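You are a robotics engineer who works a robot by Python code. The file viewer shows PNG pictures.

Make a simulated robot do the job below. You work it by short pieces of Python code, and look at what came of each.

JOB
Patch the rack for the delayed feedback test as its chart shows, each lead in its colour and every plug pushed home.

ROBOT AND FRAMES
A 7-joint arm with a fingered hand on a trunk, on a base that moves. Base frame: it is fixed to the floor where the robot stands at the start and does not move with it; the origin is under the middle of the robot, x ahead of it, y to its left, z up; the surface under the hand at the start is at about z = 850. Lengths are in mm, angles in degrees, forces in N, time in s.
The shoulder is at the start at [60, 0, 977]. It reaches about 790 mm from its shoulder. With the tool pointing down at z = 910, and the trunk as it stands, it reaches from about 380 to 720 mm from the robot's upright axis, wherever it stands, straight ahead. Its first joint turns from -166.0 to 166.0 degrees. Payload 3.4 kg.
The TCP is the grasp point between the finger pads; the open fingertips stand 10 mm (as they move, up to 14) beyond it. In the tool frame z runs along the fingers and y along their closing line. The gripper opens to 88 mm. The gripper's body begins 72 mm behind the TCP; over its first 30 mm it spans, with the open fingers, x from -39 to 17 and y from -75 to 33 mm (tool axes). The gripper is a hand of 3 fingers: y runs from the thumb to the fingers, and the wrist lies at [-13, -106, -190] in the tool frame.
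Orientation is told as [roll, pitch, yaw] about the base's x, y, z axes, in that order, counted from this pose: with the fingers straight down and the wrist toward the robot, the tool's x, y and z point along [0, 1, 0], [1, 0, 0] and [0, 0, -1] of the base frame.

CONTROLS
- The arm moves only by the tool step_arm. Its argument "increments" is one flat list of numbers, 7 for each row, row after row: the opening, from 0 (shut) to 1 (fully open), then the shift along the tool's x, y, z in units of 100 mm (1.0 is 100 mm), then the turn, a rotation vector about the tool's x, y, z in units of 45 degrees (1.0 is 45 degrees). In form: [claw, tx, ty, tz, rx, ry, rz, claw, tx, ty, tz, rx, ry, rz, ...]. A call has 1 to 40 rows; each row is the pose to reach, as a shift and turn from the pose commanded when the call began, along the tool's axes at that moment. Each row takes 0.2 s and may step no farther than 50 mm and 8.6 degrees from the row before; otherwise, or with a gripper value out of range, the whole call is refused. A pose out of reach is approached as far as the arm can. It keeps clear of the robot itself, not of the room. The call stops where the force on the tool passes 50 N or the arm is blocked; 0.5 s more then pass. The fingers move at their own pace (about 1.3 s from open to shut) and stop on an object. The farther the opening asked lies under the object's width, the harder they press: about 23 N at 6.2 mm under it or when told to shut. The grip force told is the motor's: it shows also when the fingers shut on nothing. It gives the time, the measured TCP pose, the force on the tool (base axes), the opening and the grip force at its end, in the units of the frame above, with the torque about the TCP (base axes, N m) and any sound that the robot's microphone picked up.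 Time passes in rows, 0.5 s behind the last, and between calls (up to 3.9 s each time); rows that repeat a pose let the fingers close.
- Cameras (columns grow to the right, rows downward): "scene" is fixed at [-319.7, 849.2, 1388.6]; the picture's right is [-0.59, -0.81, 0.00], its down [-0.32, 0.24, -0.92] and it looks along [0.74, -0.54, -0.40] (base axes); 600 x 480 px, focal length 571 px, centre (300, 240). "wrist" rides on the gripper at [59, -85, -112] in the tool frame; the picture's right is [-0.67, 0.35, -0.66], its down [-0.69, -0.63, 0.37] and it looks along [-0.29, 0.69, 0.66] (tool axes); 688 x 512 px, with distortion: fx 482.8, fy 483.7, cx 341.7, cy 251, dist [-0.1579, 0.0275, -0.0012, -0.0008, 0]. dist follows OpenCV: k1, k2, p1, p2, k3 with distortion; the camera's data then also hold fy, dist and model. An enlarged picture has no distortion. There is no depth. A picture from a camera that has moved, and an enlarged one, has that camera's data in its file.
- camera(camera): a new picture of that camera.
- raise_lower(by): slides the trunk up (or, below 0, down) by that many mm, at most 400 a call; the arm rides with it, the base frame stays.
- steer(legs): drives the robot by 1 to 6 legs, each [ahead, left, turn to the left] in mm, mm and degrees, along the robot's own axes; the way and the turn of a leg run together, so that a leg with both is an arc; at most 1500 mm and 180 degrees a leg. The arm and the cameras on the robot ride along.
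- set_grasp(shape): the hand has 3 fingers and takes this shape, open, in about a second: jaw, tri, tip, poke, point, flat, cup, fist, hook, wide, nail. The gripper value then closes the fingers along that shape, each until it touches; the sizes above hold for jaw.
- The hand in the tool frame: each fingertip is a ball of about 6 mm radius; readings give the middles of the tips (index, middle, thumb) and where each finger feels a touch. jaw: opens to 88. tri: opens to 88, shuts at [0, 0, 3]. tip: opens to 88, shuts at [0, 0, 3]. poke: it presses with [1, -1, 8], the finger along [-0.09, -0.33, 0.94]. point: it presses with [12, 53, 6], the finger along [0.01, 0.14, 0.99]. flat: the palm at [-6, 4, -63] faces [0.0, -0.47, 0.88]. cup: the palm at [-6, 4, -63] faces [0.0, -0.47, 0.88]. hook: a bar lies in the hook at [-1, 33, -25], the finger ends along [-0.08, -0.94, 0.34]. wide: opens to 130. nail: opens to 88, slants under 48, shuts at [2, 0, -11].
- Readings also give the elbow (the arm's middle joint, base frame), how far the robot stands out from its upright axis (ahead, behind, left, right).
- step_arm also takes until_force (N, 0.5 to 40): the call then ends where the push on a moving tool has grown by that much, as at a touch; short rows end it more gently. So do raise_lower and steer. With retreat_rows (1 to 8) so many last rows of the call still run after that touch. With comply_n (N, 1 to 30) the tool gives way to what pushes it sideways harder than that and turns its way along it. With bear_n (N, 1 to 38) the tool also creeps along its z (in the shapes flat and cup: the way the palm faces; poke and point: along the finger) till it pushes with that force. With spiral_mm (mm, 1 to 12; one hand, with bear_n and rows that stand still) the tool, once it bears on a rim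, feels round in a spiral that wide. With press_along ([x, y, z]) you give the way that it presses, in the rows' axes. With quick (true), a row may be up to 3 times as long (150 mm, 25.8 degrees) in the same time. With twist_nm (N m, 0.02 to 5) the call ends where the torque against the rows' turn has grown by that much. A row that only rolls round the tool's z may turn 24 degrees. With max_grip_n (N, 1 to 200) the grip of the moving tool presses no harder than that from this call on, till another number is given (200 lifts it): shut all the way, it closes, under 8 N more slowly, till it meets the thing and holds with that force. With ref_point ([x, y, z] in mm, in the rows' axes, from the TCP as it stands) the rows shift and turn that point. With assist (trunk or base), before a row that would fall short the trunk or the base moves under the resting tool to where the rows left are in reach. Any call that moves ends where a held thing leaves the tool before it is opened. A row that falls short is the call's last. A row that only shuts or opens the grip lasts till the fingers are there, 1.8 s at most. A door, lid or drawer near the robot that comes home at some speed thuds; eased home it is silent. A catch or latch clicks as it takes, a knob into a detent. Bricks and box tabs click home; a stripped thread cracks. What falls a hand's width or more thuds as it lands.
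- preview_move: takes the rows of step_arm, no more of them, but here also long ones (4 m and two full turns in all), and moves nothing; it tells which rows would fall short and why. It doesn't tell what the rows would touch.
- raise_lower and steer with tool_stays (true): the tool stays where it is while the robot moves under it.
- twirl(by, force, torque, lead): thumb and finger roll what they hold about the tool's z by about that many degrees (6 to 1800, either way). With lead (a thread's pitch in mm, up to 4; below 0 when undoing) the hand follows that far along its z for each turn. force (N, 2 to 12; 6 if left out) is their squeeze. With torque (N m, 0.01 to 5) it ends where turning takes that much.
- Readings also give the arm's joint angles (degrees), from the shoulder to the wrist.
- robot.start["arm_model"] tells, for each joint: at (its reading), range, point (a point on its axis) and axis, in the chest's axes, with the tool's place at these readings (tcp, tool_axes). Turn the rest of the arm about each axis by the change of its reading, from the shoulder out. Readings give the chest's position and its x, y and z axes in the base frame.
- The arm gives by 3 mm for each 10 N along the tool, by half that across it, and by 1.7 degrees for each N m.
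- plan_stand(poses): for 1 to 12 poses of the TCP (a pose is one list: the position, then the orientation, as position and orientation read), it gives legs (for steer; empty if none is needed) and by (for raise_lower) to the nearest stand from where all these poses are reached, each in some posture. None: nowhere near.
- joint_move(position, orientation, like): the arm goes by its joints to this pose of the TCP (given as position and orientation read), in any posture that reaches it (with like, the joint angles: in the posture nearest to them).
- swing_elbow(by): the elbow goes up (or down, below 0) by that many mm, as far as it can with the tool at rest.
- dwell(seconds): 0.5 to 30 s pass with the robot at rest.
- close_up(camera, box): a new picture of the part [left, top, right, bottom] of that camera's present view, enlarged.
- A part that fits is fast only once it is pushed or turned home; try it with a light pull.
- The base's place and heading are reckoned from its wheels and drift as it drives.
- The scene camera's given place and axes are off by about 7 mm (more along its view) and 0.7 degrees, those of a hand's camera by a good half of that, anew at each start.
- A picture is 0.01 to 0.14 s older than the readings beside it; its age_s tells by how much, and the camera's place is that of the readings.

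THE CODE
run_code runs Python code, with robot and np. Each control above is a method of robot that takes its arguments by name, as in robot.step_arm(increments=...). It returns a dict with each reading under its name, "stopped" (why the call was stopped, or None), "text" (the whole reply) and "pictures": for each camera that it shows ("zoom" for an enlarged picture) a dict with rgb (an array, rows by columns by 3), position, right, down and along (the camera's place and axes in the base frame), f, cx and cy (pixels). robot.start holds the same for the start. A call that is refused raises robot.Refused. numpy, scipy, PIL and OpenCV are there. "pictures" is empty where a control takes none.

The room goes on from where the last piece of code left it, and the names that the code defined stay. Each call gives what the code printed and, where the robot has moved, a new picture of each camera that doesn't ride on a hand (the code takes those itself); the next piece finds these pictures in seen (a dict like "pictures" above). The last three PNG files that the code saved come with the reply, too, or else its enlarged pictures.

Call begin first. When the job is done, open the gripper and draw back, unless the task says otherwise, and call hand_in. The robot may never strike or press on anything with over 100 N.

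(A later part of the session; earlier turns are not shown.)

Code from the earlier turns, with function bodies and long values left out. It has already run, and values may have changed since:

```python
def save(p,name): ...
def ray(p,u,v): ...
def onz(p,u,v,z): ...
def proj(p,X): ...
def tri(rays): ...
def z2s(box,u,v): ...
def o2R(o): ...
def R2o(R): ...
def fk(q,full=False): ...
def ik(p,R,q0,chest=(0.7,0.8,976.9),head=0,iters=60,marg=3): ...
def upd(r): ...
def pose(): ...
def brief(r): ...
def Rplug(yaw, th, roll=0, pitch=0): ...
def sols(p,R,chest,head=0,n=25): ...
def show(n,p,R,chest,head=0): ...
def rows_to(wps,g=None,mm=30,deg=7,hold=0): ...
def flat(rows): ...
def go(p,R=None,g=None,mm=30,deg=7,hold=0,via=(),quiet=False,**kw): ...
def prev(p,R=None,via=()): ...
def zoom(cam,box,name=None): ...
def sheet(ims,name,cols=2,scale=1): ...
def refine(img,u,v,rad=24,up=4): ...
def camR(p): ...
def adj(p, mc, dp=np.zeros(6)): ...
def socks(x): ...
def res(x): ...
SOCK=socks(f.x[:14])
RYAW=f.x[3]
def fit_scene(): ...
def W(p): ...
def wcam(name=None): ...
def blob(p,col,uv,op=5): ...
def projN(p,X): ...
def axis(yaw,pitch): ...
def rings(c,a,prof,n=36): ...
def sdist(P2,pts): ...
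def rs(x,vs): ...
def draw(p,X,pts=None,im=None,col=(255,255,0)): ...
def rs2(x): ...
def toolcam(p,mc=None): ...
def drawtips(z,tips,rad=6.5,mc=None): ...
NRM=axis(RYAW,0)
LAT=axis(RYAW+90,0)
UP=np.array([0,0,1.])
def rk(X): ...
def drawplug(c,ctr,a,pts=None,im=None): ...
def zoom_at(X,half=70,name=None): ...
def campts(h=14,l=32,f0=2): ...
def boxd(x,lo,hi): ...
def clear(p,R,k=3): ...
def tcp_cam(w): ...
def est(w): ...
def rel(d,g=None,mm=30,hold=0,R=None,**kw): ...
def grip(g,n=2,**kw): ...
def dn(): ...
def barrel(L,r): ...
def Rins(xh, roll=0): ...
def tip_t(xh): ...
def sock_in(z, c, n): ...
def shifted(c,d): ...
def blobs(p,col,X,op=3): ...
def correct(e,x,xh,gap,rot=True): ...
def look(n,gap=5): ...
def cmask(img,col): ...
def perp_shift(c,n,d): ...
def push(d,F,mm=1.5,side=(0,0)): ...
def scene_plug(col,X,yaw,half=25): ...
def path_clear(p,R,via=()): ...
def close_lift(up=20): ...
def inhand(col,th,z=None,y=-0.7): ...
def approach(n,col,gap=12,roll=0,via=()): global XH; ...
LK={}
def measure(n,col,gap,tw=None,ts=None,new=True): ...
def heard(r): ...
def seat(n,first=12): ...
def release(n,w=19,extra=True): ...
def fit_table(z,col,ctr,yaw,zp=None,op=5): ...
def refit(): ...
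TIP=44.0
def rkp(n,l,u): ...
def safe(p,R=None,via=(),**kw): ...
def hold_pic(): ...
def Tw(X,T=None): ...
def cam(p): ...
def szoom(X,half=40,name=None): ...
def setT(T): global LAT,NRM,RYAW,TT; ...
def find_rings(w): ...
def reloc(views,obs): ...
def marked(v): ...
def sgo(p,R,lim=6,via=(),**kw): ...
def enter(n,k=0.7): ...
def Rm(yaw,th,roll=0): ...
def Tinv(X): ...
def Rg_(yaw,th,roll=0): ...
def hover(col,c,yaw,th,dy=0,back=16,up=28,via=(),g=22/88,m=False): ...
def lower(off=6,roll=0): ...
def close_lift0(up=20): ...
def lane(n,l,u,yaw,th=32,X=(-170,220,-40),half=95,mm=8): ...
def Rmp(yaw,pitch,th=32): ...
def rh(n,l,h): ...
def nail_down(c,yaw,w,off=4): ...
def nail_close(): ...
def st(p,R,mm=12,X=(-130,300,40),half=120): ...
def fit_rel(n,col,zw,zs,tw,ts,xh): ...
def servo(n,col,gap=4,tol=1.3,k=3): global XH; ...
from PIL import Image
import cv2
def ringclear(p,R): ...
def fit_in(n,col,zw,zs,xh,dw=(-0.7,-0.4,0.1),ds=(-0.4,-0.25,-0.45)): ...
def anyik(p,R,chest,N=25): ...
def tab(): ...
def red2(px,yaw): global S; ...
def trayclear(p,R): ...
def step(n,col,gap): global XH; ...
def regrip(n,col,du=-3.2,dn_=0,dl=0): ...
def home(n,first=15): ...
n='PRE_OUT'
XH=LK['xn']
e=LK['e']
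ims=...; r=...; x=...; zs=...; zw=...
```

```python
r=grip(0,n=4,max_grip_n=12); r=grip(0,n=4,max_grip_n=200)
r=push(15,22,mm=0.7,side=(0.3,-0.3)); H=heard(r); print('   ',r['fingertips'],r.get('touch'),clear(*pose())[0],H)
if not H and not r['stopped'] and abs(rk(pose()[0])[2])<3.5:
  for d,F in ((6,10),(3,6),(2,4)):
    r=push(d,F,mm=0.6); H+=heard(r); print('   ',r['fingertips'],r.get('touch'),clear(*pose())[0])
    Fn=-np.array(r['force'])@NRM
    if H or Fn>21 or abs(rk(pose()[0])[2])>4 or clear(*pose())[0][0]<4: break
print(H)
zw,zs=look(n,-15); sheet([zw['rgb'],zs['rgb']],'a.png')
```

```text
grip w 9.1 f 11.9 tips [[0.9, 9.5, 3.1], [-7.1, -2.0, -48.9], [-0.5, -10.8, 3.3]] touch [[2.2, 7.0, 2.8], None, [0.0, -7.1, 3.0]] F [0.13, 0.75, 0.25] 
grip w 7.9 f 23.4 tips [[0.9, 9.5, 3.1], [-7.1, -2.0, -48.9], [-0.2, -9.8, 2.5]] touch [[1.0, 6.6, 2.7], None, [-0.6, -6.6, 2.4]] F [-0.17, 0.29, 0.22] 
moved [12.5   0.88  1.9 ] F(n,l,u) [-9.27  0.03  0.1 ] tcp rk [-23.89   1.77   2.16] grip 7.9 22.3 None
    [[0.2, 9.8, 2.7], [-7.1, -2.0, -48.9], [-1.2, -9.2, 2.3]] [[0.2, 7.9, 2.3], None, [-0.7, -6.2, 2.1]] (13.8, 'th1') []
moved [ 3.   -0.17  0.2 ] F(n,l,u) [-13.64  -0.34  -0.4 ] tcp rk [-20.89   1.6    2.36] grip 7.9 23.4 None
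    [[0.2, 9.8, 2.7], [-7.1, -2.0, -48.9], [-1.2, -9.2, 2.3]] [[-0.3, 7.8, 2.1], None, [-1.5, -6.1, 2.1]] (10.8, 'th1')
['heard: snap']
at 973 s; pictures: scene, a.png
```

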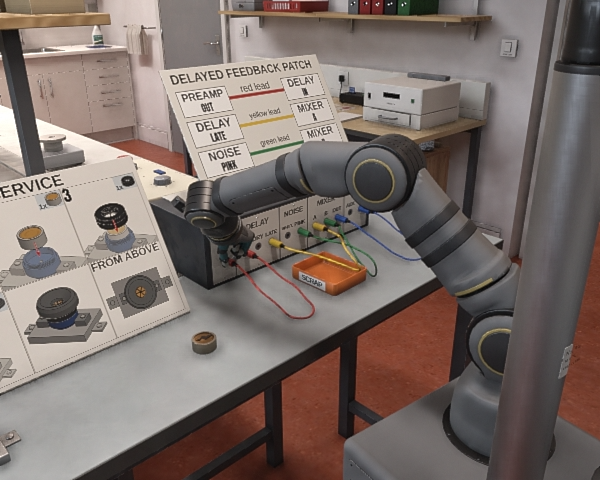

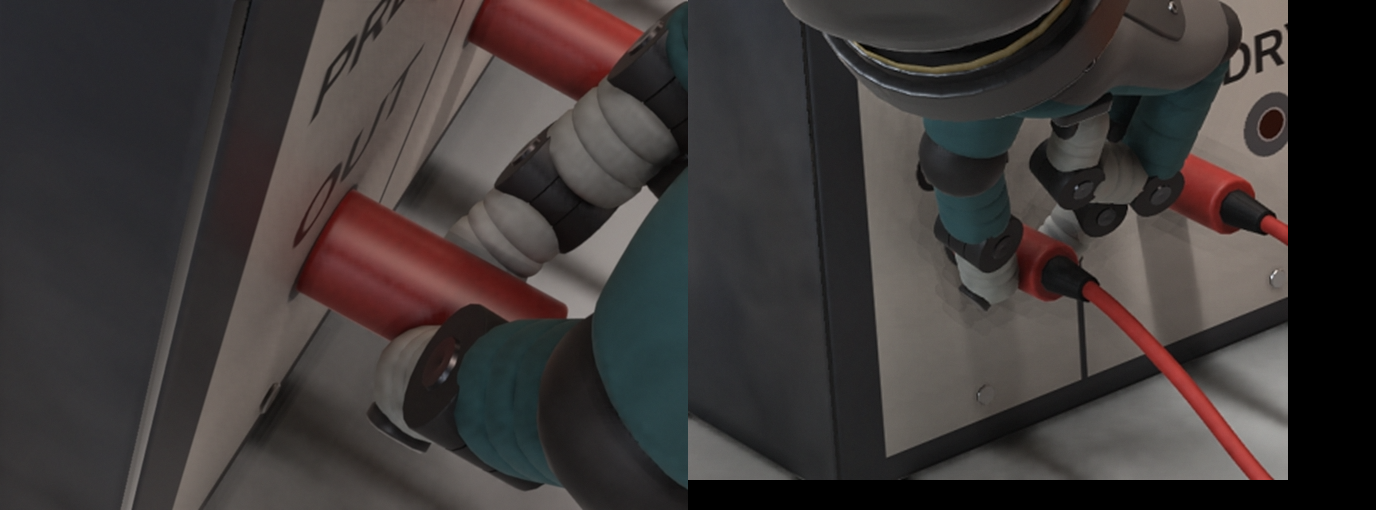

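```python
ims=release(n,w=21)
outs=[]
Rv=Rplug(RYAW,18)
for nm in ['PRE_OUT','D_IN','D_LATE','N_PINK','M_A','M_B','M_OUT','P_IN']:
    tg=SOCK[nm]-NRM*52+UP*42
    r=sgo(tg,Rv,lim=10,mm=20,hold=1,quiet=True)
    w=wcam(); uv=proj(cam(w),SOCK[nm]-NRM*10)
    z=zoom('wrist',[uv[0]-60,uv[1]-45,uv[0]+60,uv[1]+45])['rgb'].copy()
    z=cv2.resize(z,(460,342)); cv2.putText(z,nm,(8,28),0,0.9,(255,255,255),2); outs.append(z)
outs.append(np.zeros_like(outs[0]))
Image.fromarray(np.vstack([np.hstack(outs[i:i+3]) for i in (0,3,6)])).save('a.png')
```

```text
moved [ 3.52  0.78 -0.6 ] F(n,l,u) [-16.79   1.96   1.  ] tcp rk [-17.37   2.38   1.76] grip 7.5 23.2 None
force before opening [-7.9, 0.0, 0.4]
grip w 21.2 f 0.0 tips [[1.3, 15.7, 3.5], [-7.1, -4.9, -41.1], [-1.3, -17.6, 2.4]] touch None F [-1.04, -0.04, 0.41] 
go: pos [544.9 361.2 948.6] err [1.31 0.15 0.1 ] ori [25.0, 0.3, -81.8] F [0.2, 0.3, 0.3] w 21.2 0.1 q [-26.  28.   1.  82. -47.  67. 134.]
at 990 s; pictures: scene, a.png
```

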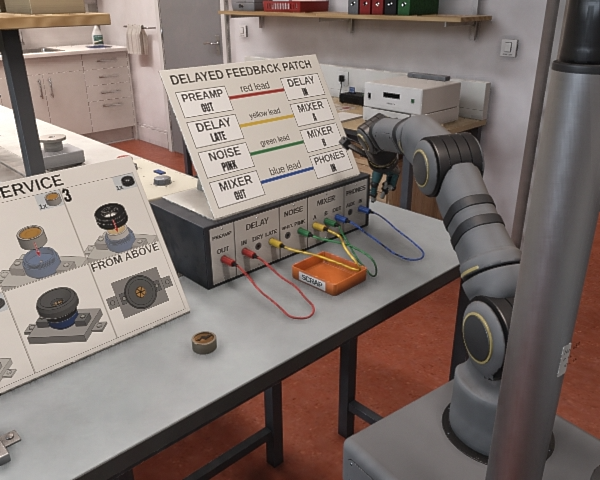

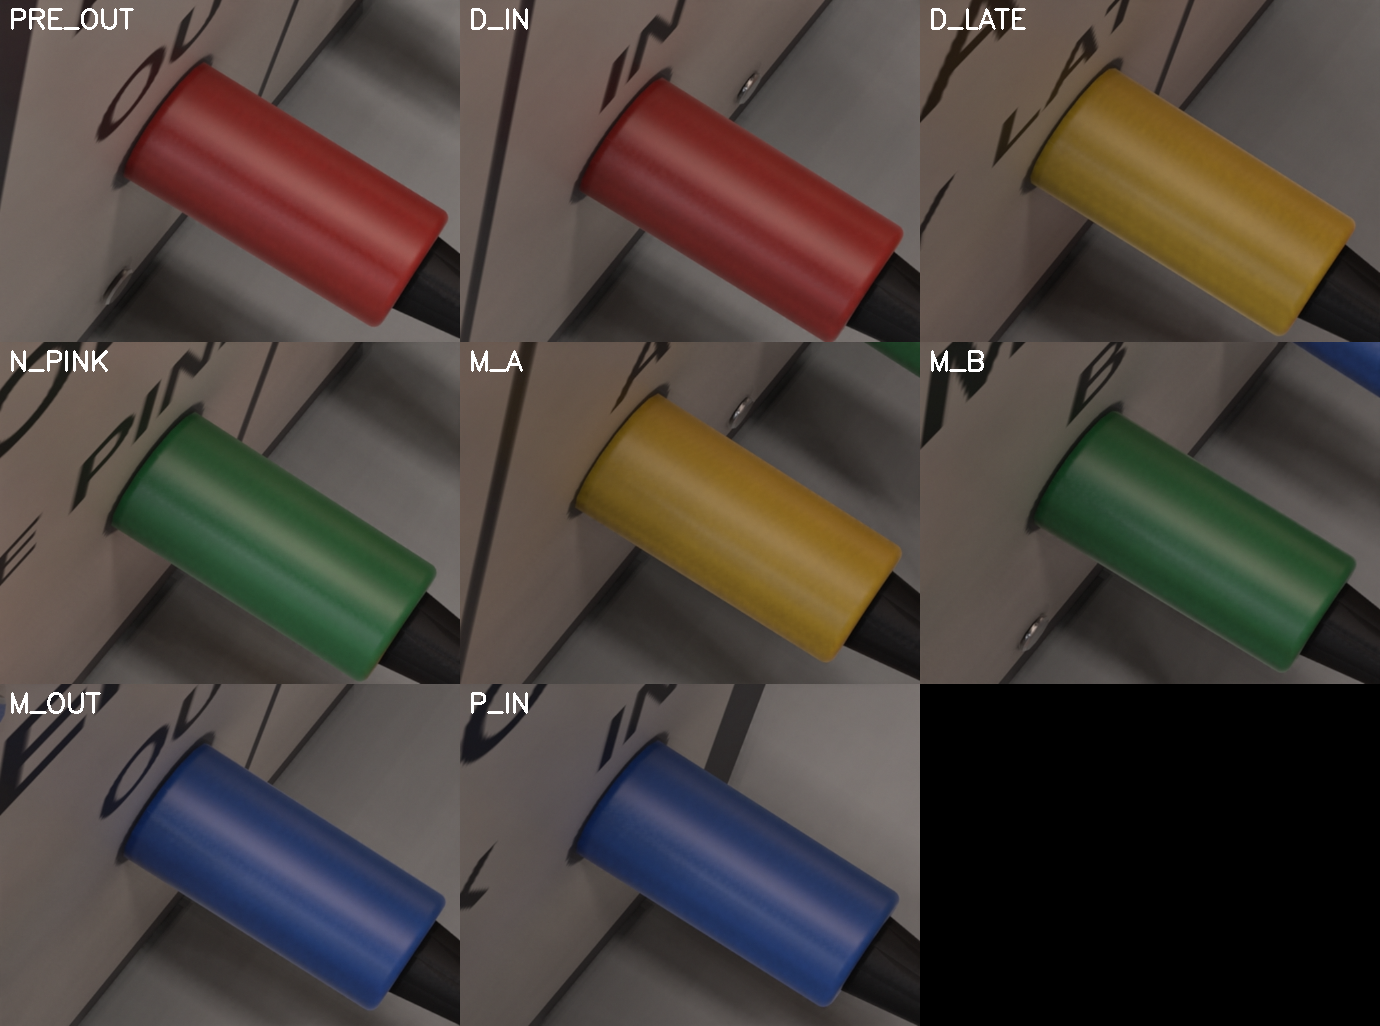

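```python
r=sgo(rh(-130,-400,170),Rplug(RYAW,18),mm=20)
r=sgo(rh(-260,-330,260),Rplug(20,12),mm=25,g=1.0,hold=3)
r=upd(robot.dwell(seconds=3)); print(r['text'])
S=robot.camera(camera='scene')['pictures']['scene']
z=zoom('scene',[145,45,445,335])['rgb']; z2=zoom('scene',[200,175,385,290])['rgb']
s0=robot.start['pictures']['scene']['rgb']
sheet([s0,S['rgb'],z,z2],'a.png')
```

```text
go: pos [ 509.6  -49.1 1017.6] err [-0.   -0.79 -2.44] ori [18.1, -0.1, -83.0] F [0.0, 0.1, -0.6] w 21.2 0.0 q [ 25.  23.  -2.  75. -27.  50.  73.] 
go: pos [ 368.6    5.8 1111.8] err [-3.43  0.5   1.76] ori [12.6, -0.1, -70.3] F [0.6, 0.8, -0.3] w 83.0 0.0 q [ 29.  -8.  -3.  96. -17.  57.  46.] 
time: 996.4
position: [368.8, 5.9, 1111.7]
orientation: [12.6, 0.0, -70.3]
force: [-0.4, -0.4, 1.0]
mean force: [0.06, 0.03, -0.06]
torque: [-0.01, 0.01, 0.02]
gripper_width: 83.0
finger_force: 0.1
shape: tip
fingertips: [[-0.3, 49.1, 1.4], [-7.1, -3.3, -39.6], [0.2, -50.2, 0.9]]
joint angles: [29.2, -8.4, -3.0, 95.5, -16.6, 57.2, 46.4]
elbow: [21.5, 255.4, 1243.3]
trunk travel left (down, up): [-454.0, 136.0]
robot x, y, heading: [-32.5, 254.1, -0.3]
stands out: [428.0, 257.0, 280.0, 300.0]
chest position: [-31.7, 253.3, 980.8]
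chest axes: [[1.0, -0.0064, 0.0006], [0.0064, 1.0, -0.0003], [-0.0006, 0.0003, 1.0]]
at 996 s; pictures: scene, a.png
```

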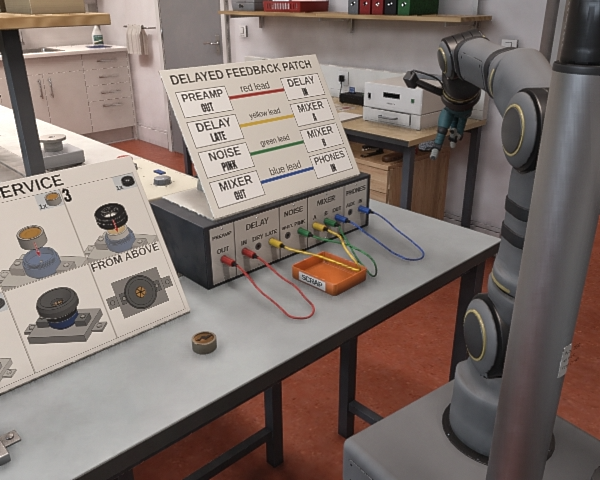

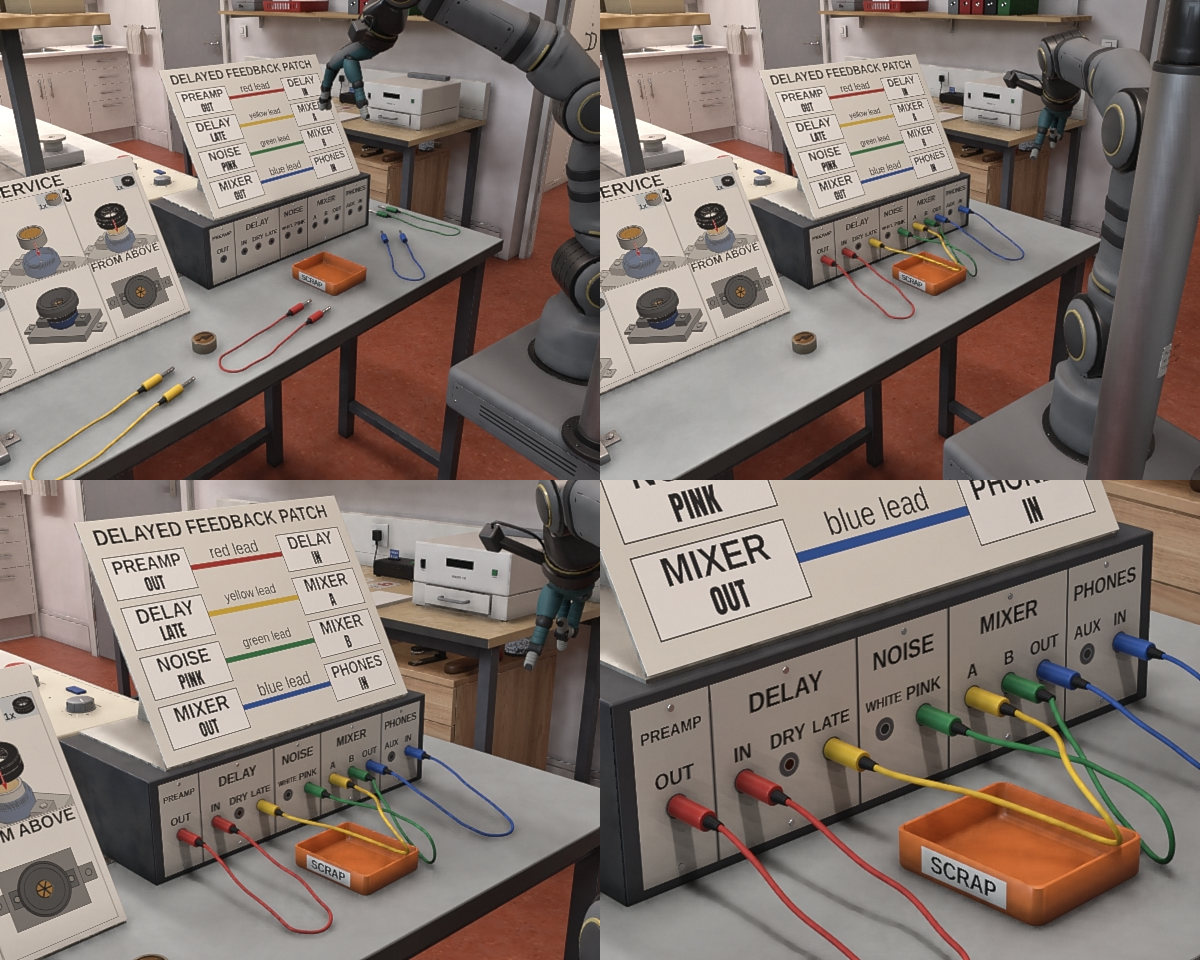

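Request:
hand_in()

```text
Handed in.
```

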